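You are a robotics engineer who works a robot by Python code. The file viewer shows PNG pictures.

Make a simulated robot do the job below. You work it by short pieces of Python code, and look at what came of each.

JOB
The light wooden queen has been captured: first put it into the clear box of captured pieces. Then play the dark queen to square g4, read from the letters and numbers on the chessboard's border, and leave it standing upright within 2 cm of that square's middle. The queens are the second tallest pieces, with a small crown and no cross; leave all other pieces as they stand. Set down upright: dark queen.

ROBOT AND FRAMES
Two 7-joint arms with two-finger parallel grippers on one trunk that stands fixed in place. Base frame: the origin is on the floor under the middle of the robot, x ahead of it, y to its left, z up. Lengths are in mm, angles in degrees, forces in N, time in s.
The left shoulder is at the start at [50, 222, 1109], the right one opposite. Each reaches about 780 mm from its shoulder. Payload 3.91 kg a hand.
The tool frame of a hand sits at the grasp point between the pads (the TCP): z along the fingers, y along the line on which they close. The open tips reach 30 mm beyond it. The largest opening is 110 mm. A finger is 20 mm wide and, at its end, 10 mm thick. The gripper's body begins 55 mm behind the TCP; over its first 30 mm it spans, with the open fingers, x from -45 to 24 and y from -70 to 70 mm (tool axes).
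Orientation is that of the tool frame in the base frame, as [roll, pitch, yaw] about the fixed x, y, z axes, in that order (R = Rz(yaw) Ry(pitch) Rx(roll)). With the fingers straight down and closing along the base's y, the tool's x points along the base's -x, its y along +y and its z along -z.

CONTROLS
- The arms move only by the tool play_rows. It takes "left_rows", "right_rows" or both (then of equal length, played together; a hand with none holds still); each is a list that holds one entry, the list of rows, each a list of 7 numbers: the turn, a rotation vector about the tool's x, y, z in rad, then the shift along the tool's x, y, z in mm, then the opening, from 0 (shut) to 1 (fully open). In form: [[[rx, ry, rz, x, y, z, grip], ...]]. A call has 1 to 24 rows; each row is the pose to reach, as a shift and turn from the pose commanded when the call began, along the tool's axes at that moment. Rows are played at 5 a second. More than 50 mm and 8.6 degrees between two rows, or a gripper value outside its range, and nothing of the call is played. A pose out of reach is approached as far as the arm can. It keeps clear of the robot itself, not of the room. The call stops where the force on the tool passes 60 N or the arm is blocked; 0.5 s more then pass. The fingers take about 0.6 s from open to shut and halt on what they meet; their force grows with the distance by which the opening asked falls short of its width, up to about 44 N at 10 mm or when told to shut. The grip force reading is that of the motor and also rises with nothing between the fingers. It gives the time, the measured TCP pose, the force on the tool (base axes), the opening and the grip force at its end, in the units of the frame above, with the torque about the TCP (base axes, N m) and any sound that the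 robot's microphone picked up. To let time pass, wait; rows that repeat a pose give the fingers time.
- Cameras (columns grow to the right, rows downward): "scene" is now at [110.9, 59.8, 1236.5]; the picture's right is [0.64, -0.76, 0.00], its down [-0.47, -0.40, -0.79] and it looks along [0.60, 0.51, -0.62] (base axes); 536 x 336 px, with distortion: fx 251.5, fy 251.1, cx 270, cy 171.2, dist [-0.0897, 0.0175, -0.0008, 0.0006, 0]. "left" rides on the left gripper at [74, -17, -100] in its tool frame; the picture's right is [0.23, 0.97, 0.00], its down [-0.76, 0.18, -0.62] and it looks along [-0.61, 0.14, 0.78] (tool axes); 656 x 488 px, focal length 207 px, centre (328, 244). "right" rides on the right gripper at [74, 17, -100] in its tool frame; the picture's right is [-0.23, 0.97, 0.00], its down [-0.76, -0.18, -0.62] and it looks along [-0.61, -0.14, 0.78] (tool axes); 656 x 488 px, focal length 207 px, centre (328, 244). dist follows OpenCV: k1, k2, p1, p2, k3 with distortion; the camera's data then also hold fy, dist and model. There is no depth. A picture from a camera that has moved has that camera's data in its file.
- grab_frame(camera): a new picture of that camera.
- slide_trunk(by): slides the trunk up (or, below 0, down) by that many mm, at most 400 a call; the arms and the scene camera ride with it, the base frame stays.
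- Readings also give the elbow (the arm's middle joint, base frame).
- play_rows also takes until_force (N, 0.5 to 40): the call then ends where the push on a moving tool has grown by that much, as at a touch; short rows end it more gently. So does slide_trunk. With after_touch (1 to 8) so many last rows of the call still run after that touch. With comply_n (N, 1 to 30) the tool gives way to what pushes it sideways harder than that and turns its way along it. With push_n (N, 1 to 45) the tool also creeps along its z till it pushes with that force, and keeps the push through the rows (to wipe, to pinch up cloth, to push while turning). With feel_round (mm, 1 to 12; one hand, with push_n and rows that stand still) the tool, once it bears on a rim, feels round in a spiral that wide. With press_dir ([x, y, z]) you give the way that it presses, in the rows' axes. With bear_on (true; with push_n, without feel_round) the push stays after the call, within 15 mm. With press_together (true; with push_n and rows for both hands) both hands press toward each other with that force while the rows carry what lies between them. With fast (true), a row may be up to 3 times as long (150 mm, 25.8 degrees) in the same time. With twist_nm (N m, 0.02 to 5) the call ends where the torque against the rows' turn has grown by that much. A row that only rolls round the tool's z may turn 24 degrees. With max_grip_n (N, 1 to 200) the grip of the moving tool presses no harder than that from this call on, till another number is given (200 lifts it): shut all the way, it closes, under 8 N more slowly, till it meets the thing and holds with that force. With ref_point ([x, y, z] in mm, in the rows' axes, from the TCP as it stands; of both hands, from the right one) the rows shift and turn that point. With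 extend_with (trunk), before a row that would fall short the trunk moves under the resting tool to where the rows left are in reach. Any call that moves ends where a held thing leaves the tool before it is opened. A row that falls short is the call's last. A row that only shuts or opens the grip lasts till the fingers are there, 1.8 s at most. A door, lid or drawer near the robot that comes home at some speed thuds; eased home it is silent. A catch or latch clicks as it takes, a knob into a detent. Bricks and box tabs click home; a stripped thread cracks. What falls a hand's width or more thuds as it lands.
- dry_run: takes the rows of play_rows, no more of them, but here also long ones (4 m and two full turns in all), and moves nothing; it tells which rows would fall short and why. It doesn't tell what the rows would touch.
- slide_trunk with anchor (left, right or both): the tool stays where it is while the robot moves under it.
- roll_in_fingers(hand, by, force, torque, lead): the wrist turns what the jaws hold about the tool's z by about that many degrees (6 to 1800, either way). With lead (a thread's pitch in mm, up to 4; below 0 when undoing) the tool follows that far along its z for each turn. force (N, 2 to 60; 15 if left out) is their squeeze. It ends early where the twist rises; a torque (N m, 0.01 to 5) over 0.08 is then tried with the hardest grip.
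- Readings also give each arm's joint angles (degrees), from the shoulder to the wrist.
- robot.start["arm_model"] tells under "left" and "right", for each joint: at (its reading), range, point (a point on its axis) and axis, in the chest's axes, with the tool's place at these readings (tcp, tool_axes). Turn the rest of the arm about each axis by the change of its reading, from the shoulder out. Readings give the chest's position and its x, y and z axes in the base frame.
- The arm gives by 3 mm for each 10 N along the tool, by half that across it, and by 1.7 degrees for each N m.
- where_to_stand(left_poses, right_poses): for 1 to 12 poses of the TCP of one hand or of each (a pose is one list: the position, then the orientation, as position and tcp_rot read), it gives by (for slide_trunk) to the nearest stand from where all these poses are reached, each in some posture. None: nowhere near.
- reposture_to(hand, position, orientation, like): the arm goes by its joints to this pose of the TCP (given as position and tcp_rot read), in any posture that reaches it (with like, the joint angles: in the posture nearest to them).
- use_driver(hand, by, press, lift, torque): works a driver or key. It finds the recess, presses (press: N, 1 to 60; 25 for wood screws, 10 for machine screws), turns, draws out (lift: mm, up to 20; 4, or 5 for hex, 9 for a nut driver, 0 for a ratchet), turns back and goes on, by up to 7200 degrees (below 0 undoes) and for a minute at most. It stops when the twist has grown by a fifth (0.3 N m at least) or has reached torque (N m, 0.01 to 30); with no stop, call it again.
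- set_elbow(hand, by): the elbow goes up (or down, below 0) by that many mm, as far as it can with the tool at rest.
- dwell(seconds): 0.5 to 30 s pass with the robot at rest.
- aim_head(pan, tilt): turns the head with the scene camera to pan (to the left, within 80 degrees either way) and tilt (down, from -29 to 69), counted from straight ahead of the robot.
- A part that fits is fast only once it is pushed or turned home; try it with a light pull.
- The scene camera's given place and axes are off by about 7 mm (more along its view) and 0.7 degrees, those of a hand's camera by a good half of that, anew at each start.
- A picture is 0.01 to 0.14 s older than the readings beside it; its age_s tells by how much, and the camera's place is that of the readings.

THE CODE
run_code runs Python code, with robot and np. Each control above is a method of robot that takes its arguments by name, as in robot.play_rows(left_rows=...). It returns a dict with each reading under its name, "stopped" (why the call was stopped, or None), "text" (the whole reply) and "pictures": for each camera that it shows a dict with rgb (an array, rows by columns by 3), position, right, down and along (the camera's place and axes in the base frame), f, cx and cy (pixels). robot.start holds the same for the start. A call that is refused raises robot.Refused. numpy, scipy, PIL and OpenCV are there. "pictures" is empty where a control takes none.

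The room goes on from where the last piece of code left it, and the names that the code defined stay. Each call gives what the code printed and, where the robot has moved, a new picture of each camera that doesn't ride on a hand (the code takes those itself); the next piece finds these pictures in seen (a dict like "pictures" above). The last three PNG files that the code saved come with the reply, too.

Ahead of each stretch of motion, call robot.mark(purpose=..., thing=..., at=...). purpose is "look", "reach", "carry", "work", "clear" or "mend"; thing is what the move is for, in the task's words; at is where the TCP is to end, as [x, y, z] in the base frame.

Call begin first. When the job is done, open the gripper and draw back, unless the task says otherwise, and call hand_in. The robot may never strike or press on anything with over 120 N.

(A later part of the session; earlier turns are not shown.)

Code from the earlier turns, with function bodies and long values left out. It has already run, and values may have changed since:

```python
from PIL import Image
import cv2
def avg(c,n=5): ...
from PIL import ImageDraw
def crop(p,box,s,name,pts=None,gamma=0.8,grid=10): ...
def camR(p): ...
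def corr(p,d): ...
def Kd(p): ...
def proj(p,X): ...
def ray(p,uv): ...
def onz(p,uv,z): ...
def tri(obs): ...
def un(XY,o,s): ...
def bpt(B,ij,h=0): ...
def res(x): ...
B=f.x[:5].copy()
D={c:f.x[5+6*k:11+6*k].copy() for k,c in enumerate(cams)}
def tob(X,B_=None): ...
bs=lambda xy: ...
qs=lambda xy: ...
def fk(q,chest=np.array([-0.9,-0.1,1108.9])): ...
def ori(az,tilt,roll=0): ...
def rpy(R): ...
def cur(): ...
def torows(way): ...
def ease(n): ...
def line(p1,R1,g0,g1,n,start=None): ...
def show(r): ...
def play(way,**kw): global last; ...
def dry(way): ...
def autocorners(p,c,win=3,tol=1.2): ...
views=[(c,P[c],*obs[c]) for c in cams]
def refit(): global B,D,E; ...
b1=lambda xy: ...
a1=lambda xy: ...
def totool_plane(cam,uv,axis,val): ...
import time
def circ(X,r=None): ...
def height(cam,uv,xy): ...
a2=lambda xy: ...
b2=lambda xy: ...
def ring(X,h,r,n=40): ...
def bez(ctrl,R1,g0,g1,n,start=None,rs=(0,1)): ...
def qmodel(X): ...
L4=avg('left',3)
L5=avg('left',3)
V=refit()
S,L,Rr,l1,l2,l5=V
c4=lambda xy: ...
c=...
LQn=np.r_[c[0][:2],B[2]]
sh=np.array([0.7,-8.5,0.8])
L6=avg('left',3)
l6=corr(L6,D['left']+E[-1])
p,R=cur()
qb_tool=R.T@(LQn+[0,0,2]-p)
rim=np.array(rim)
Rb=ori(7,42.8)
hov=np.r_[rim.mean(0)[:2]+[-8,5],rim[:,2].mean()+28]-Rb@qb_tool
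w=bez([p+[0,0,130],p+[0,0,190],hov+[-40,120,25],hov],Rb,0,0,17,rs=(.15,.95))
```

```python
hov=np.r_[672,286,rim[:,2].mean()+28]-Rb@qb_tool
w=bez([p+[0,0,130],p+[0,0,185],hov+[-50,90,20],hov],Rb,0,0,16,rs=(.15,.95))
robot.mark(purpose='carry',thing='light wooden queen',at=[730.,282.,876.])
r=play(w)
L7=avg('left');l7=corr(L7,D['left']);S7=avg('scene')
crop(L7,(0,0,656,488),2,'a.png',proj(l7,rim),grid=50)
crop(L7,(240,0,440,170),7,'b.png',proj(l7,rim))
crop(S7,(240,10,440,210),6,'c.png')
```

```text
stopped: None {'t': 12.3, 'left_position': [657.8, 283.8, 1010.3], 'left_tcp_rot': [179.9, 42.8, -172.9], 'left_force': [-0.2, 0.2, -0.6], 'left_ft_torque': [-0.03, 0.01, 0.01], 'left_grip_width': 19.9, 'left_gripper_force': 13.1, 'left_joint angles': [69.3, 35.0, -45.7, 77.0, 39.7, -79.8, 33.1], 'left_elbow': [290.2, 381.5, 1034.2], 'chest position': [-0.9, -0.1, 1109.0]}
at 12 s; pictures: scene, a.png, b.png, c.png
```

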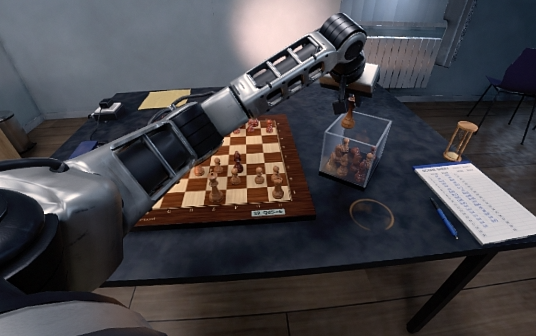

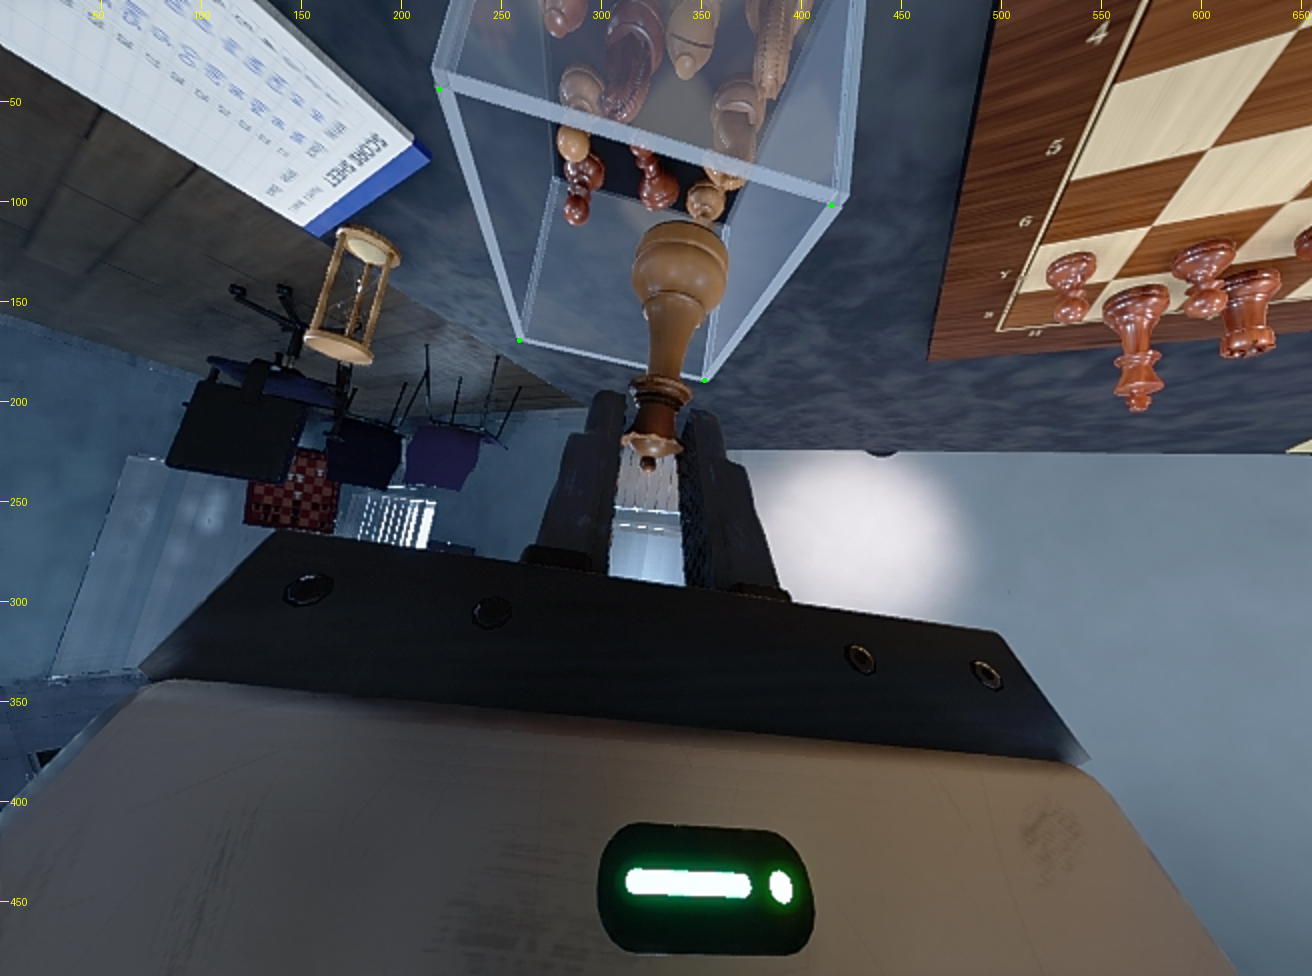

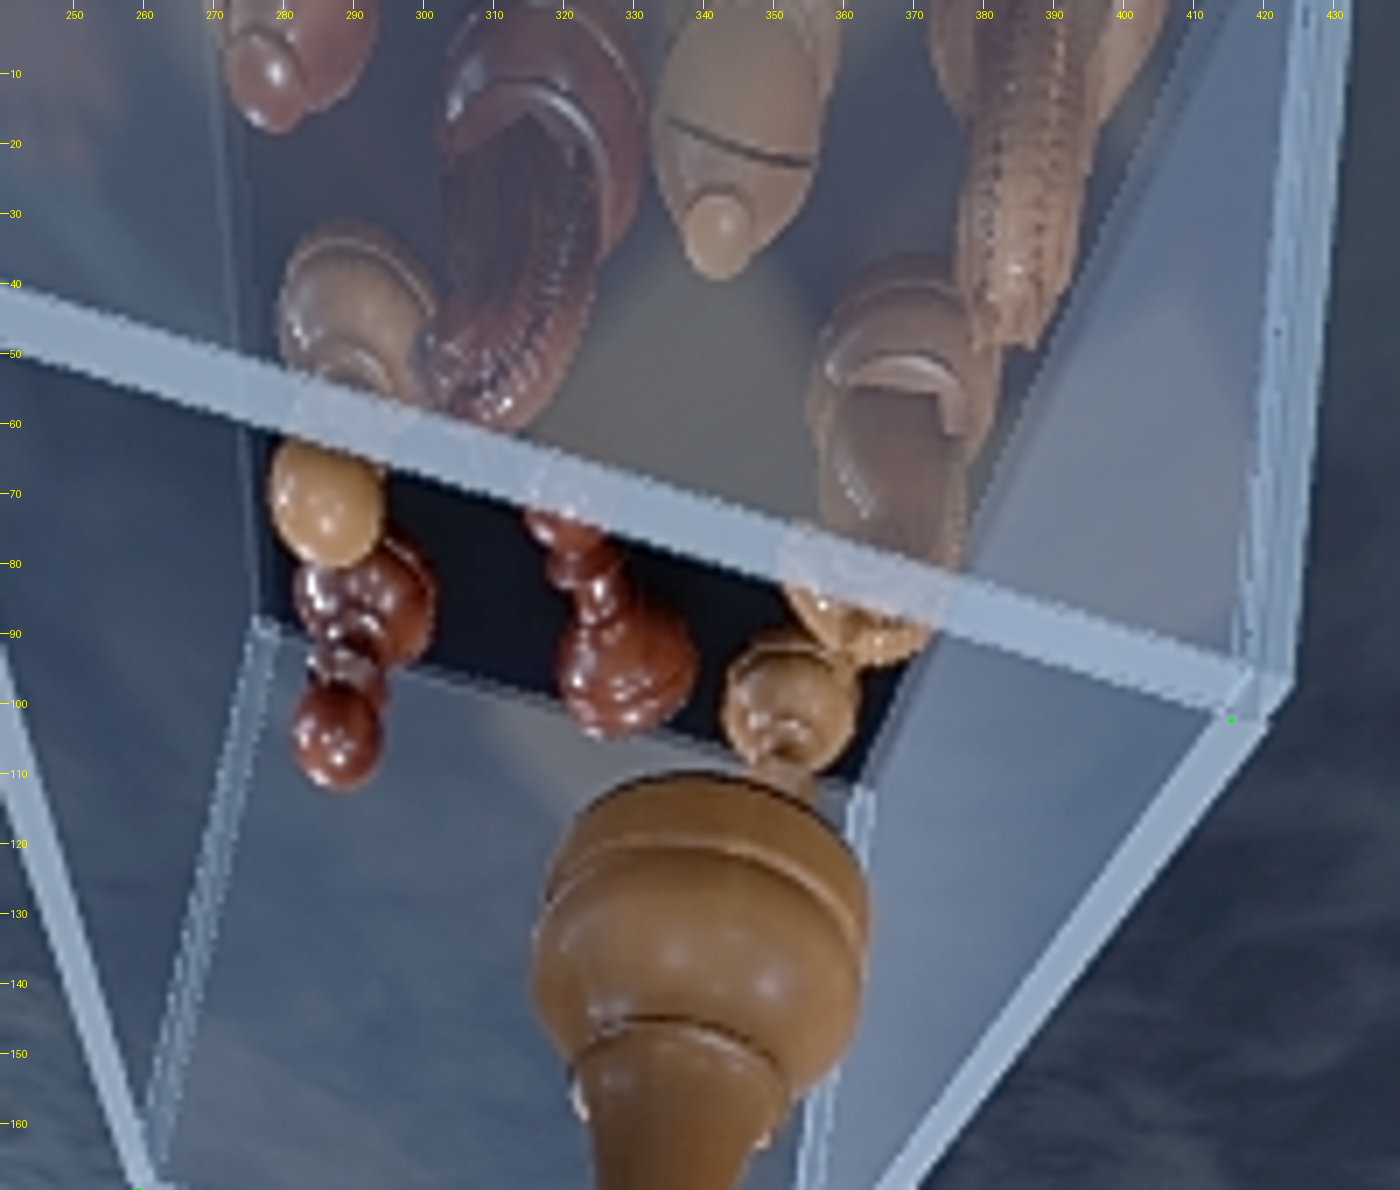

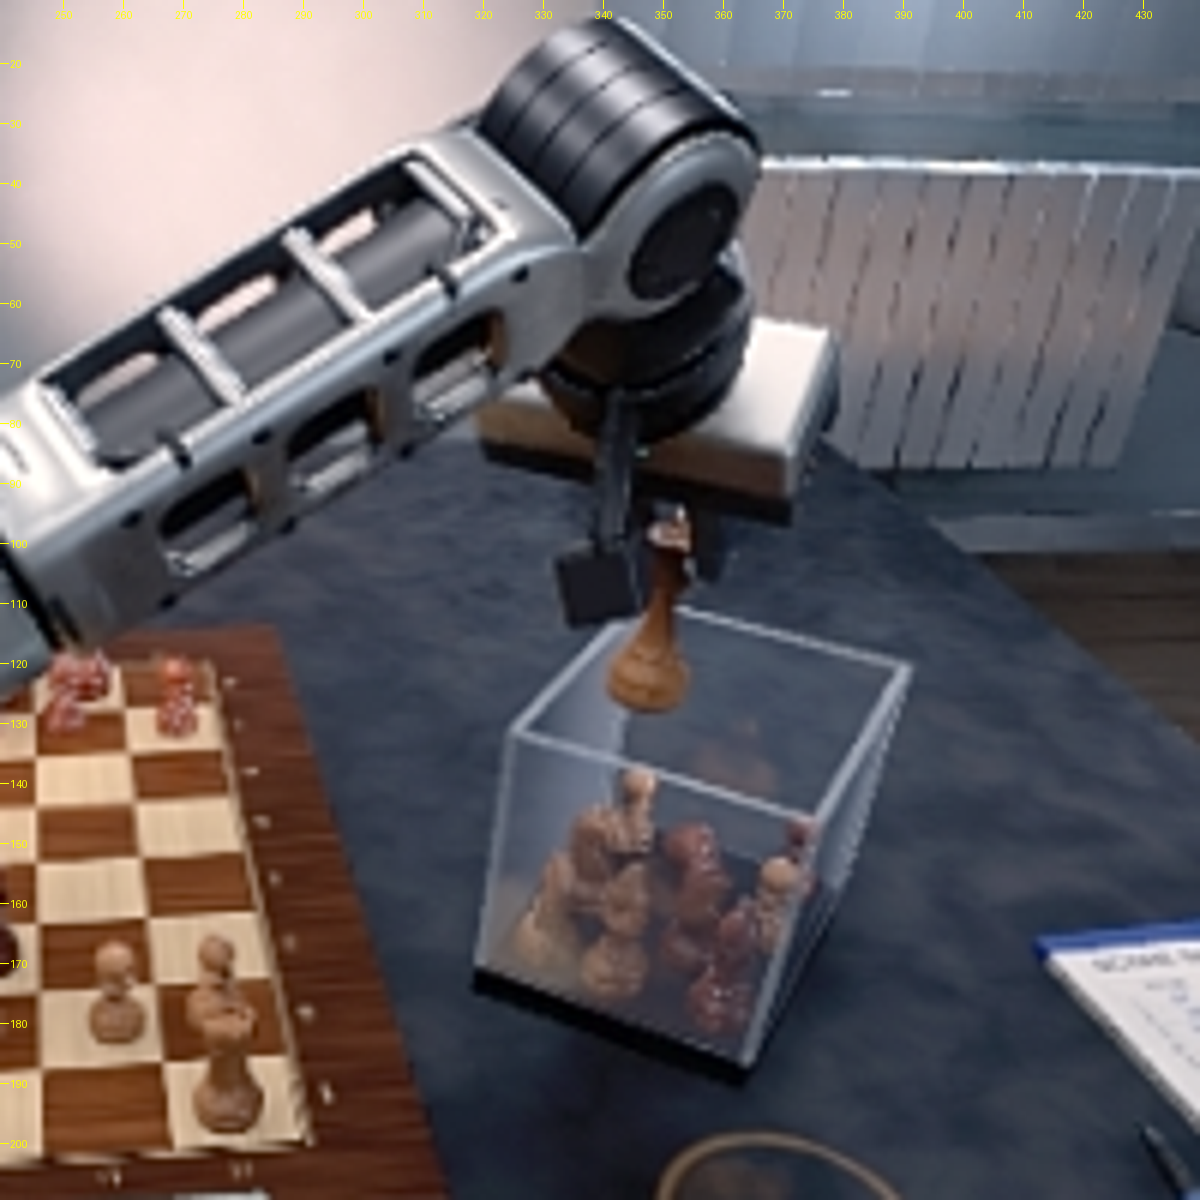

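```python
c7=lambda xy: un(xy,(240,0),7)
print('floor FR',tri([(l7,c7((265,622))),(S,bs((748,630)))]))
print('floor FL',tri([(l7,c7((862,790))),(l1,b1((1020,660)))]))
print('floor NL',tri([(S,bs((148,757))),(l1,b1((980,232)))]))
print('rim NL',tri([(l7,c7((1252,700))),(l1,b1((740,715))),(S,bs((208,368)))]))
print('rim NR',tri([(l7,un((444,80),(0,0),2)),(S,bs((712,520))),(l1,un((209,392),(0,0),2))]))
print('lP2 head',tri([(l7,c7((328,500))),(l1,b1((420,482))),(S,bs((645,605)))]))
print('dP head',tri([(l7,c7((338,737))),(l1,b1((483,603))),(S,bs((688,540)))]))
print('lying head',tri([(l7,c7((563,505))),(l1,b1((668,477)))]))
print('lying base',tri([(l7,c7((626,672))),(l1,b1((730,578))),(S,bs((500,560)))]))
print('lB top',tri([(l7,c7((716,235))),(l1,b1((552,440))),(S,bs((410,597)))]))
zf=769.5
print('lN2',circ(np.r_[onz(l7,c7([(822,330),(850,282),(900,257),(945,258)]),zf+1),onz(l7,c7([(808,405),(998,380)]),zf+8)]))
print('dN',circ(np.r_[onz(l7,c7([(445,50),(470,5),(610,15),(640,70)]),zf+1),onz(l7,c7([(436,130),(645,150),(630,220)]),zf+8)]))
xs=np.arange(840,640,-.2);ys=np.arange(370,190,-.2)
G=np.stack(np.meshgrid(xs,ys,indexing='ij'),-1);G=np.concatenate([G,np.full(G.shape[:2]+(1,),zf+6)],-1)
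uv=proj(l7,G.reshape(-1,3)).reshape(len(xs),len(ys),2).astype(np.float32)
im=Image.fromarray((255*(cv2.remap(L7['rgb'],uv[...,0],uv[...,1],cv2.INTER_CUBIC)/255.)**.7).astype(np.uint8));d=ImageDraw.Draw(im)
for x in range(660,840,20):
    for y in range(200,370,20):
        X,Y=(370-y)*5,(840-x)*5;d.ellipse([X-1,Y-1,X+1,Y+1],fill='yellow')
        if y==360:d.text((2,Y-5),str(x),fill='yellow')
        if x==660:d.text((X-8,985),str(y),fill='yellow')
X,Y=(370-286)*5,(840-742)*5;d.ellipse([X-84,Y-84,X+84,Y+84],outline='lime')
im.save('a.png')
```

```text
floor FR (array([829.93, 218.71, 769.36]), [array([-0.4,  0.5]), array([-0.3,  0.2])])
floor FL (array([812.93, 351.49, 769.93]), [array([0.1, 0.4]), array([-0.1, -0.2])])
floor NL (array([651.97, 332.57, 768.51]), [array([-0.,  0.]), array([-0. ,  0.1])])
rim NL (array([651.98, 332.51, 898.78]), [array([-1. ,  1.4]), array([-0.3, -0. ]), array([-0.4,  0.3])])
rim NR (array([667.17, 199.98, 899.28]), [array([-1.7,  1.1]), array([-0.4,  0.1]), array([ 0.3, -0.1])])
lP2 head (array([755.9 , 232.91, 811.22]), [array([-0.3,  0.7]), array([-0.2,  0.3]), array([-0.3,  0.4])])
dP head (array([806.76, 238.71, 807.64]), [array([-0.5, -0.3]), array([0.2, 0.1]), array([-0.1, -0.1])])
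lying head (array([767.94, 270.84, 779.82]), [array([-0.1, -0.2]), array([0.1, 0.1])])
lying base (array([785.08, 288.36, 790.76]), [array([-1.1, -0.5]), array([ 0.3, -0.1]), array([-0.3, -0.3])])
lB top (array([679.96, 275.46, 836.28]), [array([-0.4,  1.7]), array([-0.3, -0.3]), array([-0.3,  0.1])])
lN2 (array([729.59, 318.55,  15.25]), np.float64(0.2885536253058092))
dN (array([720.83, 254.65,  15.3 ]), np.float64(0.38905403687159357))
at 12 s; pictures: a.png
```

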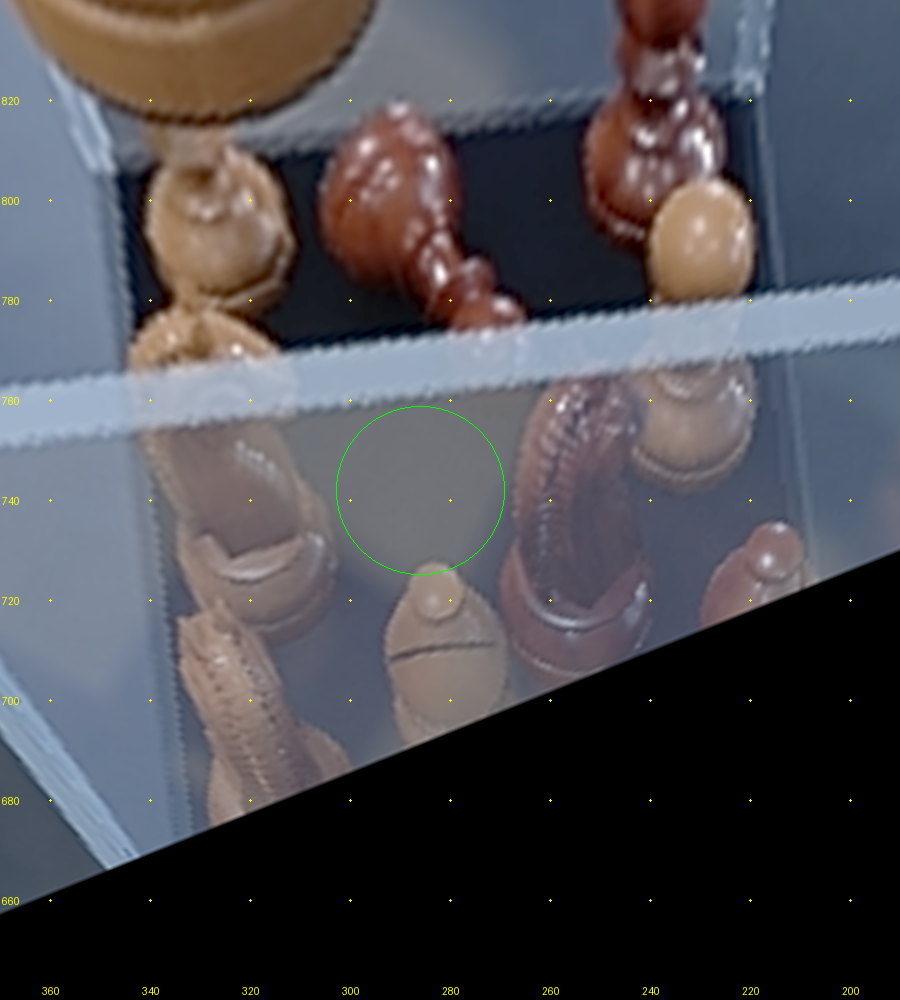

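```python
p,R=cur()
print('body edge',totool_plane(l7,un([(275,530),(1000,632)],(0,0),2),2,-55))
print('body edge2',totool_plane(l7,un([(137,667)],(0,0),2),1,-59),totool_plane(l7,un([(1090,760)],(0,0),2),1,58))
Rd=ori(11.5,42.8)
base_goal=np.array([741.5,284.5,791.5])
pd=base_goal-Rd@qb_tool; pm=np.array([744,283.5,845])-Rd@qb_tool
print(pm,pd)
w=bez([np.r_[pm[:2]-[12,0],p[2]+3],np.r_[pm[:2],p[2]-15],pm],Rd,0,0,8,rs=(0,.7))
for a,b,g in w: print(a+b@qb_tool)
dry(w+line(pd,Rd,0,0,5,(pm,Rd)))
```

```text
body edge [[ 22.63 -58.82 -55.  ]
 [ 23.26  58.07 -55.  ]]
body edge2 [[ 22.27 -59.   -74.56]] [[ 22.98  58.   -74.95]]
[730.61 280.4  928.27] [728.11 281.4  874.77]
[682.51 285.48 927.34]
[698.3 284.8 926.6]
[716.65 284.07 922.22]
[732.49 283.59 909.64]
[740.29 283.52 890.79]
[743.06 283.51 872.03]
[743.87 283.5  856.18]
[744.  283.5 845. ]
every row is in reach
at 12 s; pictures: scene
```

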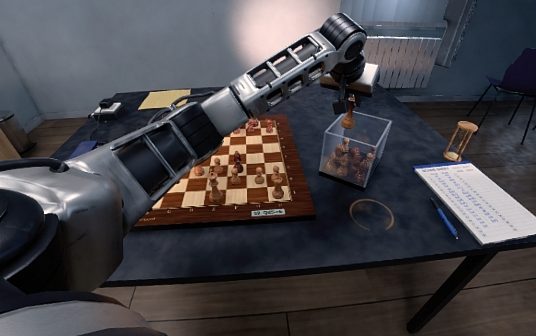

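```python
robot.mark(purpose='carry',thing='light wooden queen',at=[float(v) for v in pd])
r=play(w)
L8=avg('left');l8=corr(L8,D['left']);S8=avg('scene')
p,R=cur(); qb=p+R@qb_tool; print(qb)
pts=np.r_[proj(l8,rim),proj(l8,qmodel(qb)),proj(l8,ring([741.5,284.5,zf],0,16.8)),proj(l8,ring([729.6,318.5,zf],1,15.3)),proj(l8,ring([720.8,254.6,zf],1,15.3))]
crop(L8,(0,0,656,488),2,'a.png',proj(l8,rim),grid=50)
crop(L8,(250,0,450,190),6,'b.png',pts)
crop(S8,(290,50,420,200),8,'c.png')
```

```text
stopped: None {'t': 14.2, 'left_position': [730.6, 281.6, 927.5], 'left_tcp_rot': [179.8, 42.7, -168.8], 'left_force': [0.1, 0.8, 0.7], 'left_ft_torque': [-0.01, 0.0, -0.03], 'left_grip_width': 19.9, 'left_gripper_force': 12.2, 'left_joint angles': [71.2, 20.4, -48.3, 44.8, 32.7, -61.6, 29.2], 'left_elbow': [325.7, 314.6, 1029.0], 'chest position': [-0.7, 0.0, 1108.9]}
[743.81 284.85 844.21]
at 14 s; pictures: scene, a.png, b.png, c.png
```

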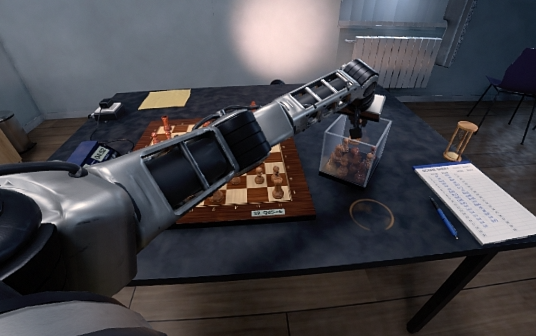

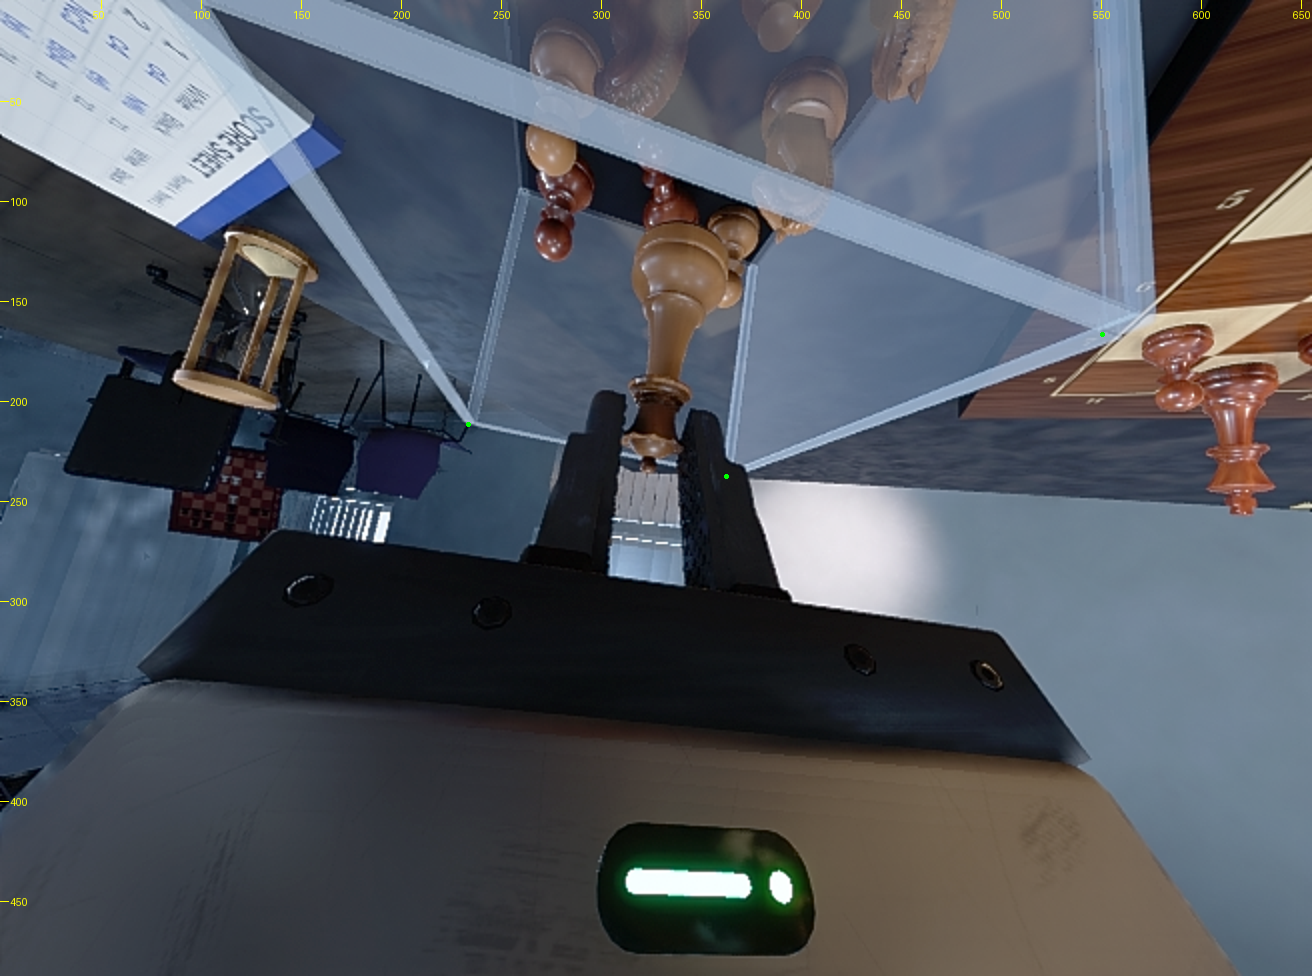

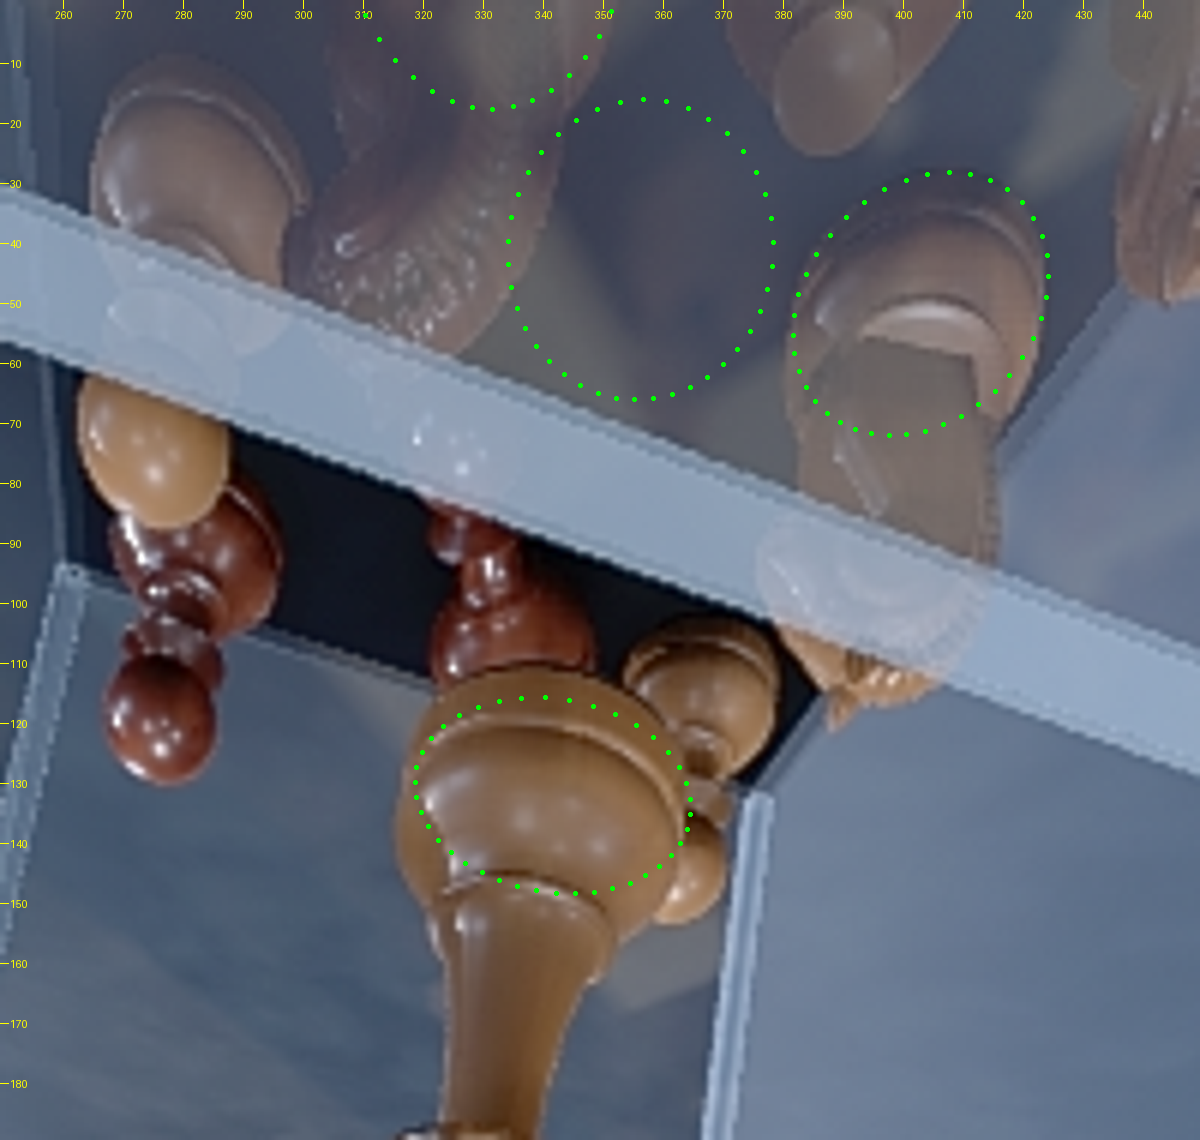

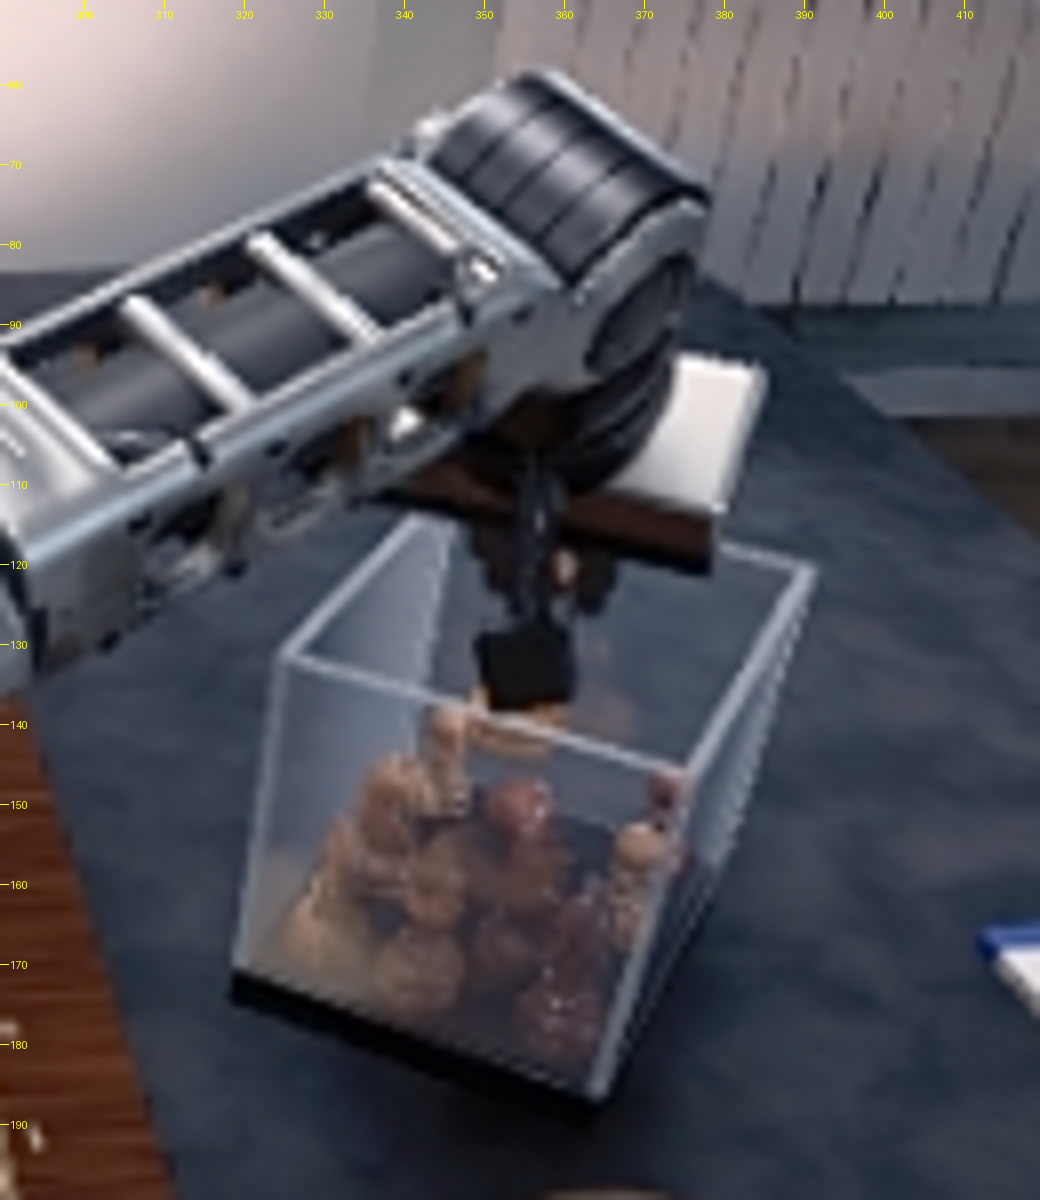

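```python
p,R=cur()
pd=np.array([743.3,283.8,790.])-R@qb_tool
robot.mark(purpose='carry',thing='light wooden queen',at=[float(v) for v in pd])
w=bez([np.r_[pd[:2],p[2]-10],pd],R,0,0,10)
r=play(w,until_force=3)
L9=avg('left');l9=corr(L9,D['left']);S9=avg('scene')
p,R=cur(); qb=p+R@qb_tool; print(qb)
pts=np.r_[proj(l9,ring([741.5,284.5,zf],0,16.8)),proj(l9,ring([729.6,318.5,zf],1,15.3)),proj(l9,ring([720.8,254.6,zf],1,15.3))]
crop(L9,(0,0,656,488),2,'a.png',proj(l9,rim),grid=50)
crop(L9,(240,30,440,250),6,'b.png',pts)
crop(S9,(290,50,420,200),8,'c.png')
```

```text
stopped: None {'t': 17.0, 'left_position': [731.1, 279.8, 873.2], 'left_tcp_rot': [179.9, 42.7, -168.8], 'left_force': [-0.3, -0.2, 0.5], 'left_ft_torque': [-0.01, -0.02, -0.02], 'left_grip_width': 19.9, 'left_gripper_force': 12.8, 'left_joint angles': [67.0, 18.6, -48.5, 40.9, 30.7, -54.9, 30.0], 'left_elbow': [319.1, 302.3, 1008.1], 'chest position': [-0.9, -0.1, 1109.0]}
[744.33 282.93 789.91]
at 17 s; pictures: scene, a.png, b.png, c.png
```

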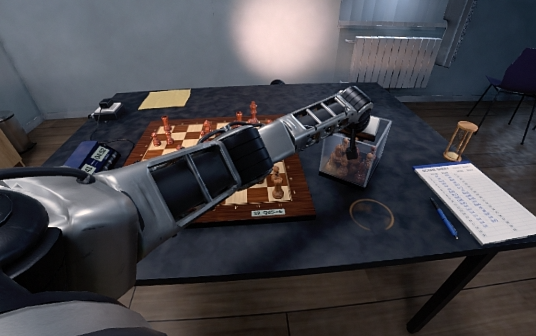

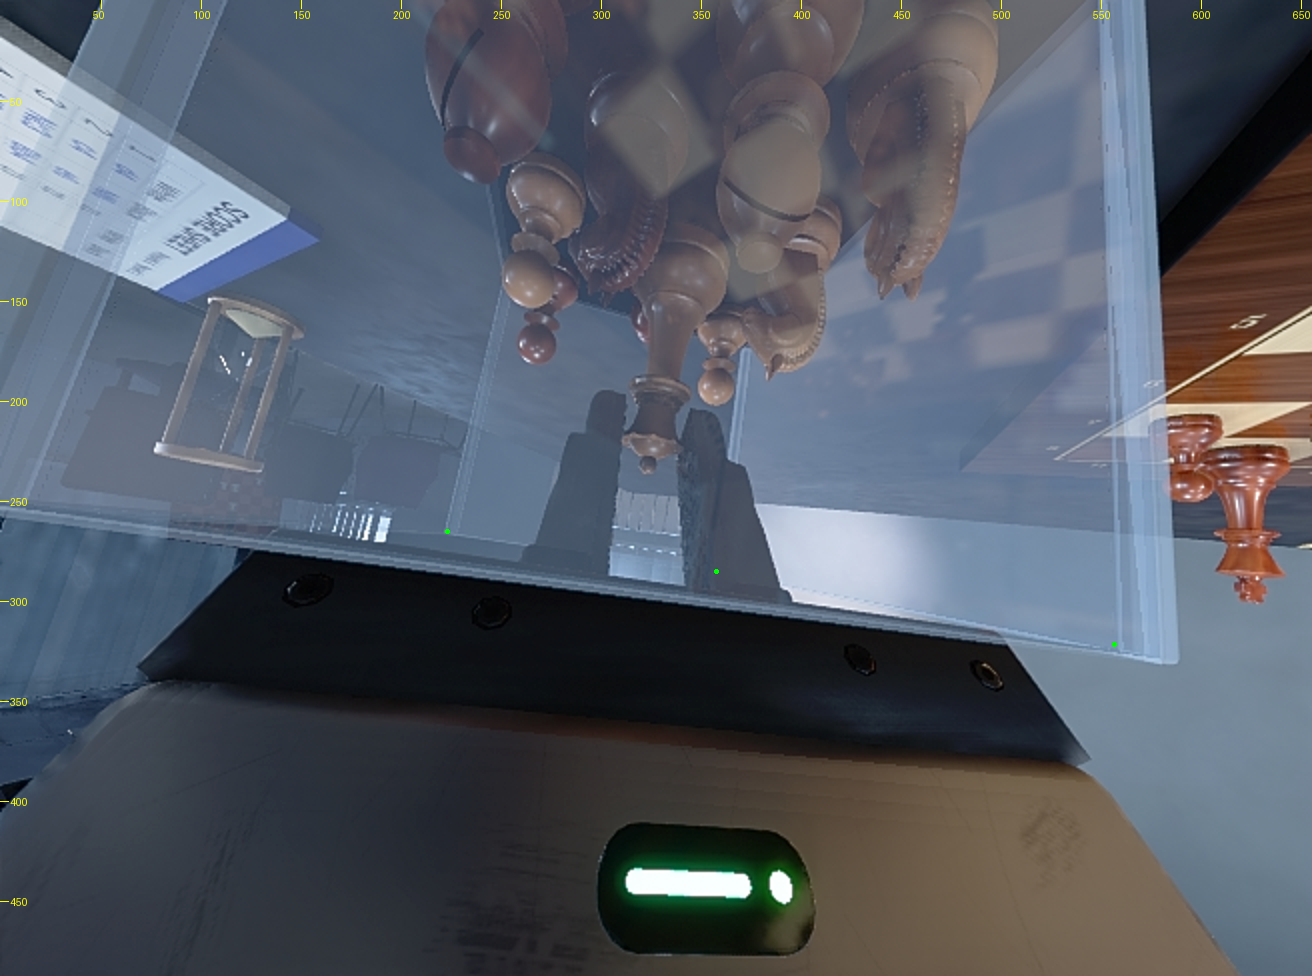

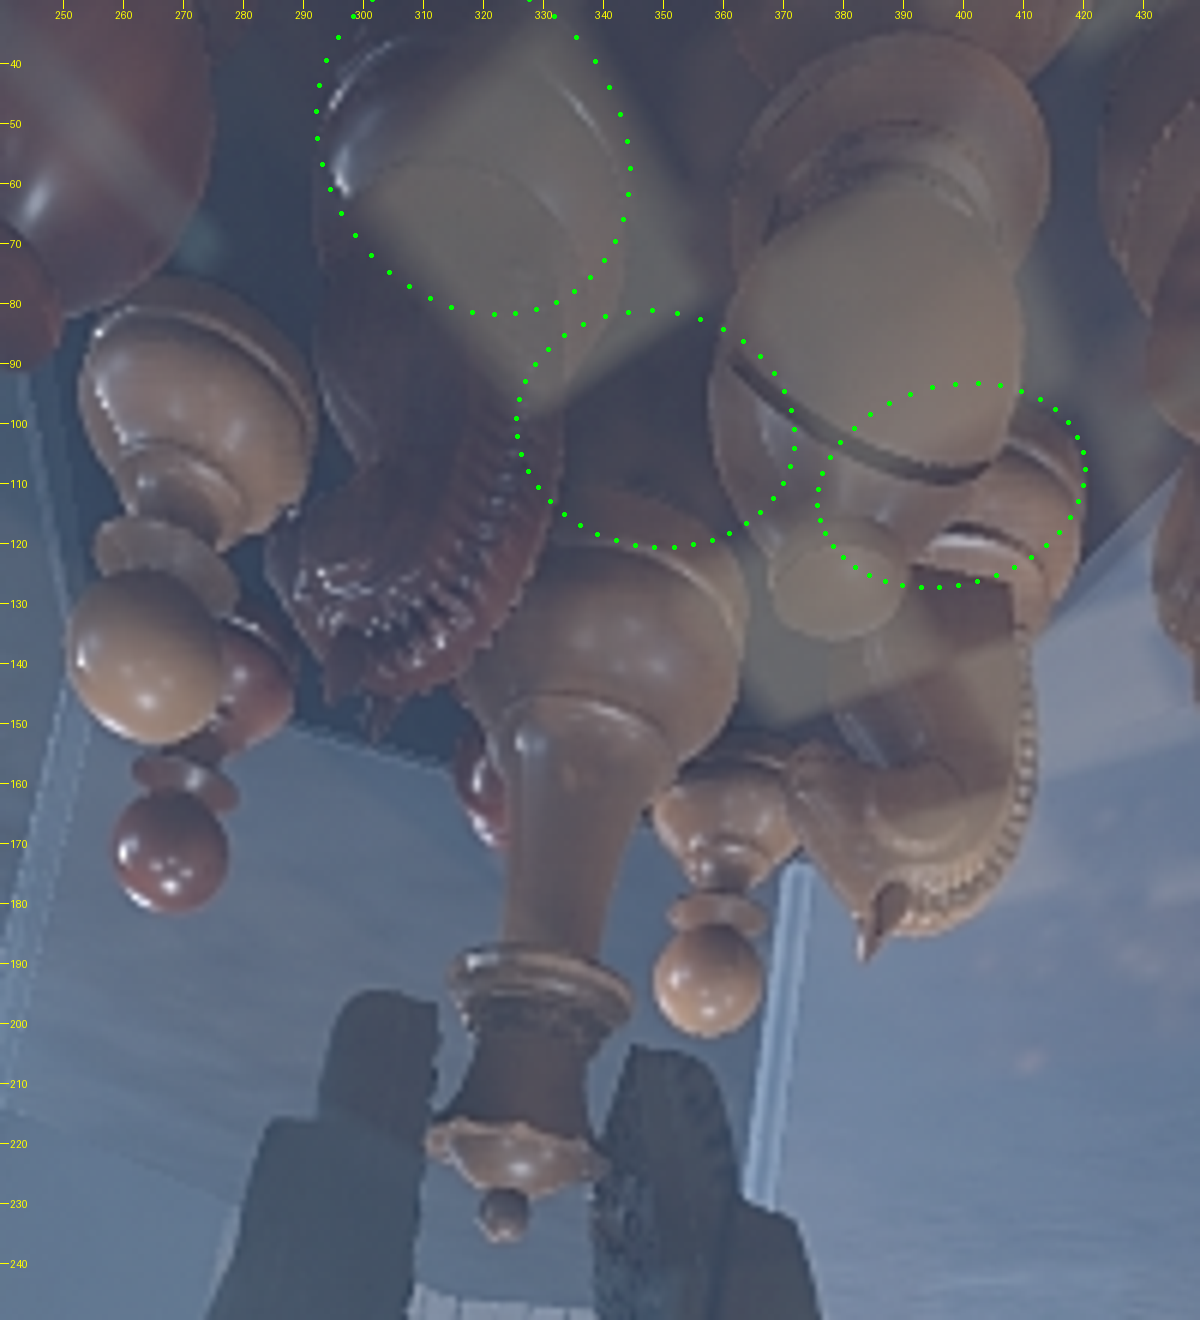

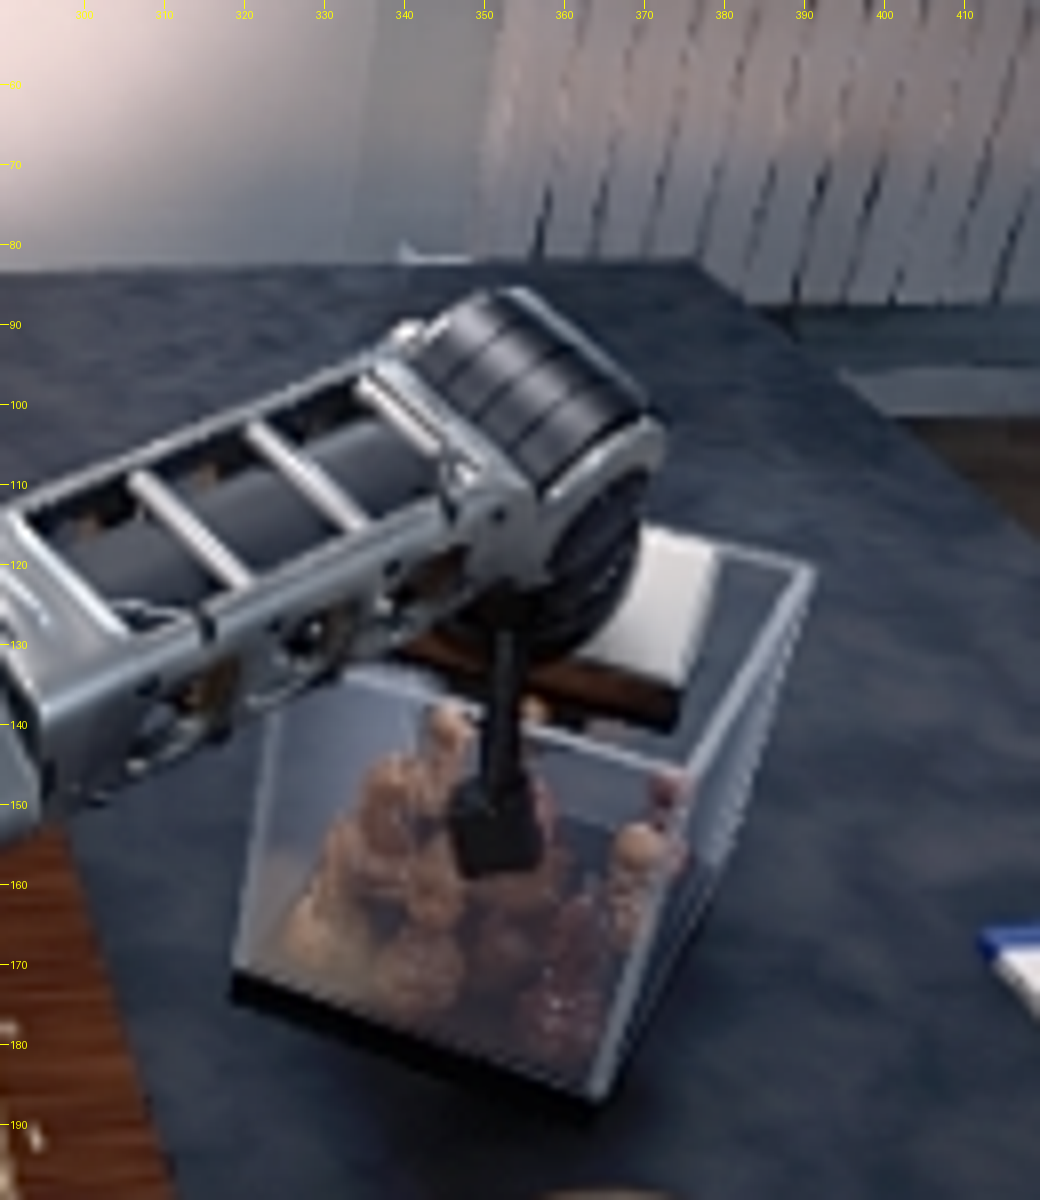

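```python
NL=tri([(l7,c7((1252,700))),(l8,un((1122,322),(0,0),2)),(l9,un((1146,654),(0,0),2))]);print(NL)
NLi=tri([(l7,c7((1217,710))),(l8,un((1092,329),(0,0),2)),(l9,un((1114,645),(0,0),2))]);print(NLi)
FR=tri([(l7,un((520,340),(0,0),2)),(l8,un((470,423),(0,0),2)),(l9,un((450,530),(0,0),2))]);print(FR)
a=np.radians(6.8);eu=np.array([np.cos(a),np.sin(a),0]);ev=np.array([-np.sin(a),np.cos(a),0])
for s in (0,5,60,120): print('near',R.T@(NLi[0]-s*ev-p))
for s in (10,20,30,40): print('left',R.T@(NLi[0]+s*eu-p))
```

```text
(array([651.04, 332.21, 898.09]), [array([-0.4, -0.6]), array([2.3, 2. ]), array([-2.1, -1.9])])
(array([653.92, 330.46, 897.87]), [array([-0.2, -0.1]), array([2.7, 0.1]), array([-2.7, -1. ])])
(array([833.53, 218.89, 897.55]), [array([ 0.2, -0. ]), array([0. , 0.3]), array([-0.4, -0.2])])
near [ 31.68  64.8  -62.69]
near [ 31.96  59.82 -62.96]
near [ 35.06   4.98 -65.92]
near [ 38.44 -54.84 -69.14]
left [ 24.35  64.02 -55.93]
left [ 17.02  63.24 -49.17]
left [  9.7   62.46 -42.41]
left [  2.37  61.68 -35.65]
at 17 s; pictures: none, as the robot has not moved
```

```python
p,R=cur()
pd=p+[0,0,-6.5]
robot.mark(purpose='carry',thing='light wooden queen',at=[float(v) for v in pd])
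r=play(line(pd,R,0,0,2),until_force=2.5)
if r['stopped'] is None:
    p,R=cur()
    robot.mark(purpose='clear',thing='light wooden queen',at=[float(v) for v in p])
    r=play([(p,R,.29),(p,R,.29)])
L10=avg('left');l10=corr(L10,D['left'])
crop(L10,(0,0,656,488),2,'a.png',proj(l10,rim),grid=50)
crop(L10,(240,30,440,250),6,'b.png')
print(r['text'])
```

```text
stopped: None {'t': 17.9, 'left_position': [729.5, 279.0, 866.8], 'left_tcp_rot': [179.9, 42.7, -168.8], 'left_force': [-0.1, -0.7, 0.2], 'left_ft_torque': [0.02, 0.03, 0.05], 'left_grip_width': 19.9, 'left_gripper_force': 12.9, 'left_joint angles': [66.7, 18.2, -48.6, 39.8, 30.6, -53.8, 29.9], 'left_elbow': [322.4, 300.9, 1007.6], 'chest position': [-0.9, -0.1, 1109.0]}
stopped: None {'t': 18.7, 'left_position': [729.3, 279.5, 866.3], 'left_tcp_rot': [179.8, 42.7, -168.8], 'left_force': [-0.1, -0.3, 0.0], 'left_mean force': [-0.13, 0.13, 0.08], 'left_ft_torque': [0.0, -0.01, -0.02], 'left_grip_width': 31.8, 'left_gripper_force': 0.0, 'left_joint angles': [66.6, 18.2, -48.5, 39.8, 30.6, -53.8, 29.9], 'left_elbow': [322.4, 300.9, 1007.6], 'chest position': [-0.9, -0.1, 1109.0]}
t: 18.7
left_position: [729.3, 279.5, 866.3]
left_tcp_rot: [179.8, 42.7, -168.8]
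left_force: [-0.1, -0.3, 0.0]
left_mean force: [-0.13, 0.13, 0.08]
left_ft_torque: [0.0, -0.01, -0.02]
left_grip_width: 31.8
left_gripper_force: 0.0
left_joint angles: [66.6, 18.2, -48.5, 39.8, 30.6, -53.8, 29.9]
left_elbow: [322.4, 300.9, 1007.6]
right_position: [340.7, 30.4, 1209.7]
right_tcp_rot: [179.9, 0.0, -179.9]
right_force: [-0.1, 0.2, 0.4]
right_mean force: [0.19, 0.16, -0.13]
right_ft_torque: [-0.01, 0.0, -0.01]
right_grip_width: 110.0
right_gripper_force: 0.0
right_joint angles: [121.0, 3.8, -70.3, 77.3, -61.6, 115.2, -94.5]
right_elbow: [301.6, -223.9, 1267.8]
left joints allow a turn about the tool's z of: [210.0, -160.0]
trunk travel left (down, up): [-351.0, 132.0]
chest position: [-0.9, -0.1, 1109.0]
chest axes: [[1.0, 0.0, 0.0], [0.0, 1.0, 0.0], [0.0, 0.0, 1.0]]
head pan, tilt: [40.1, 38.0]
at 19 s; pictures: scene, a.png, b.png
```

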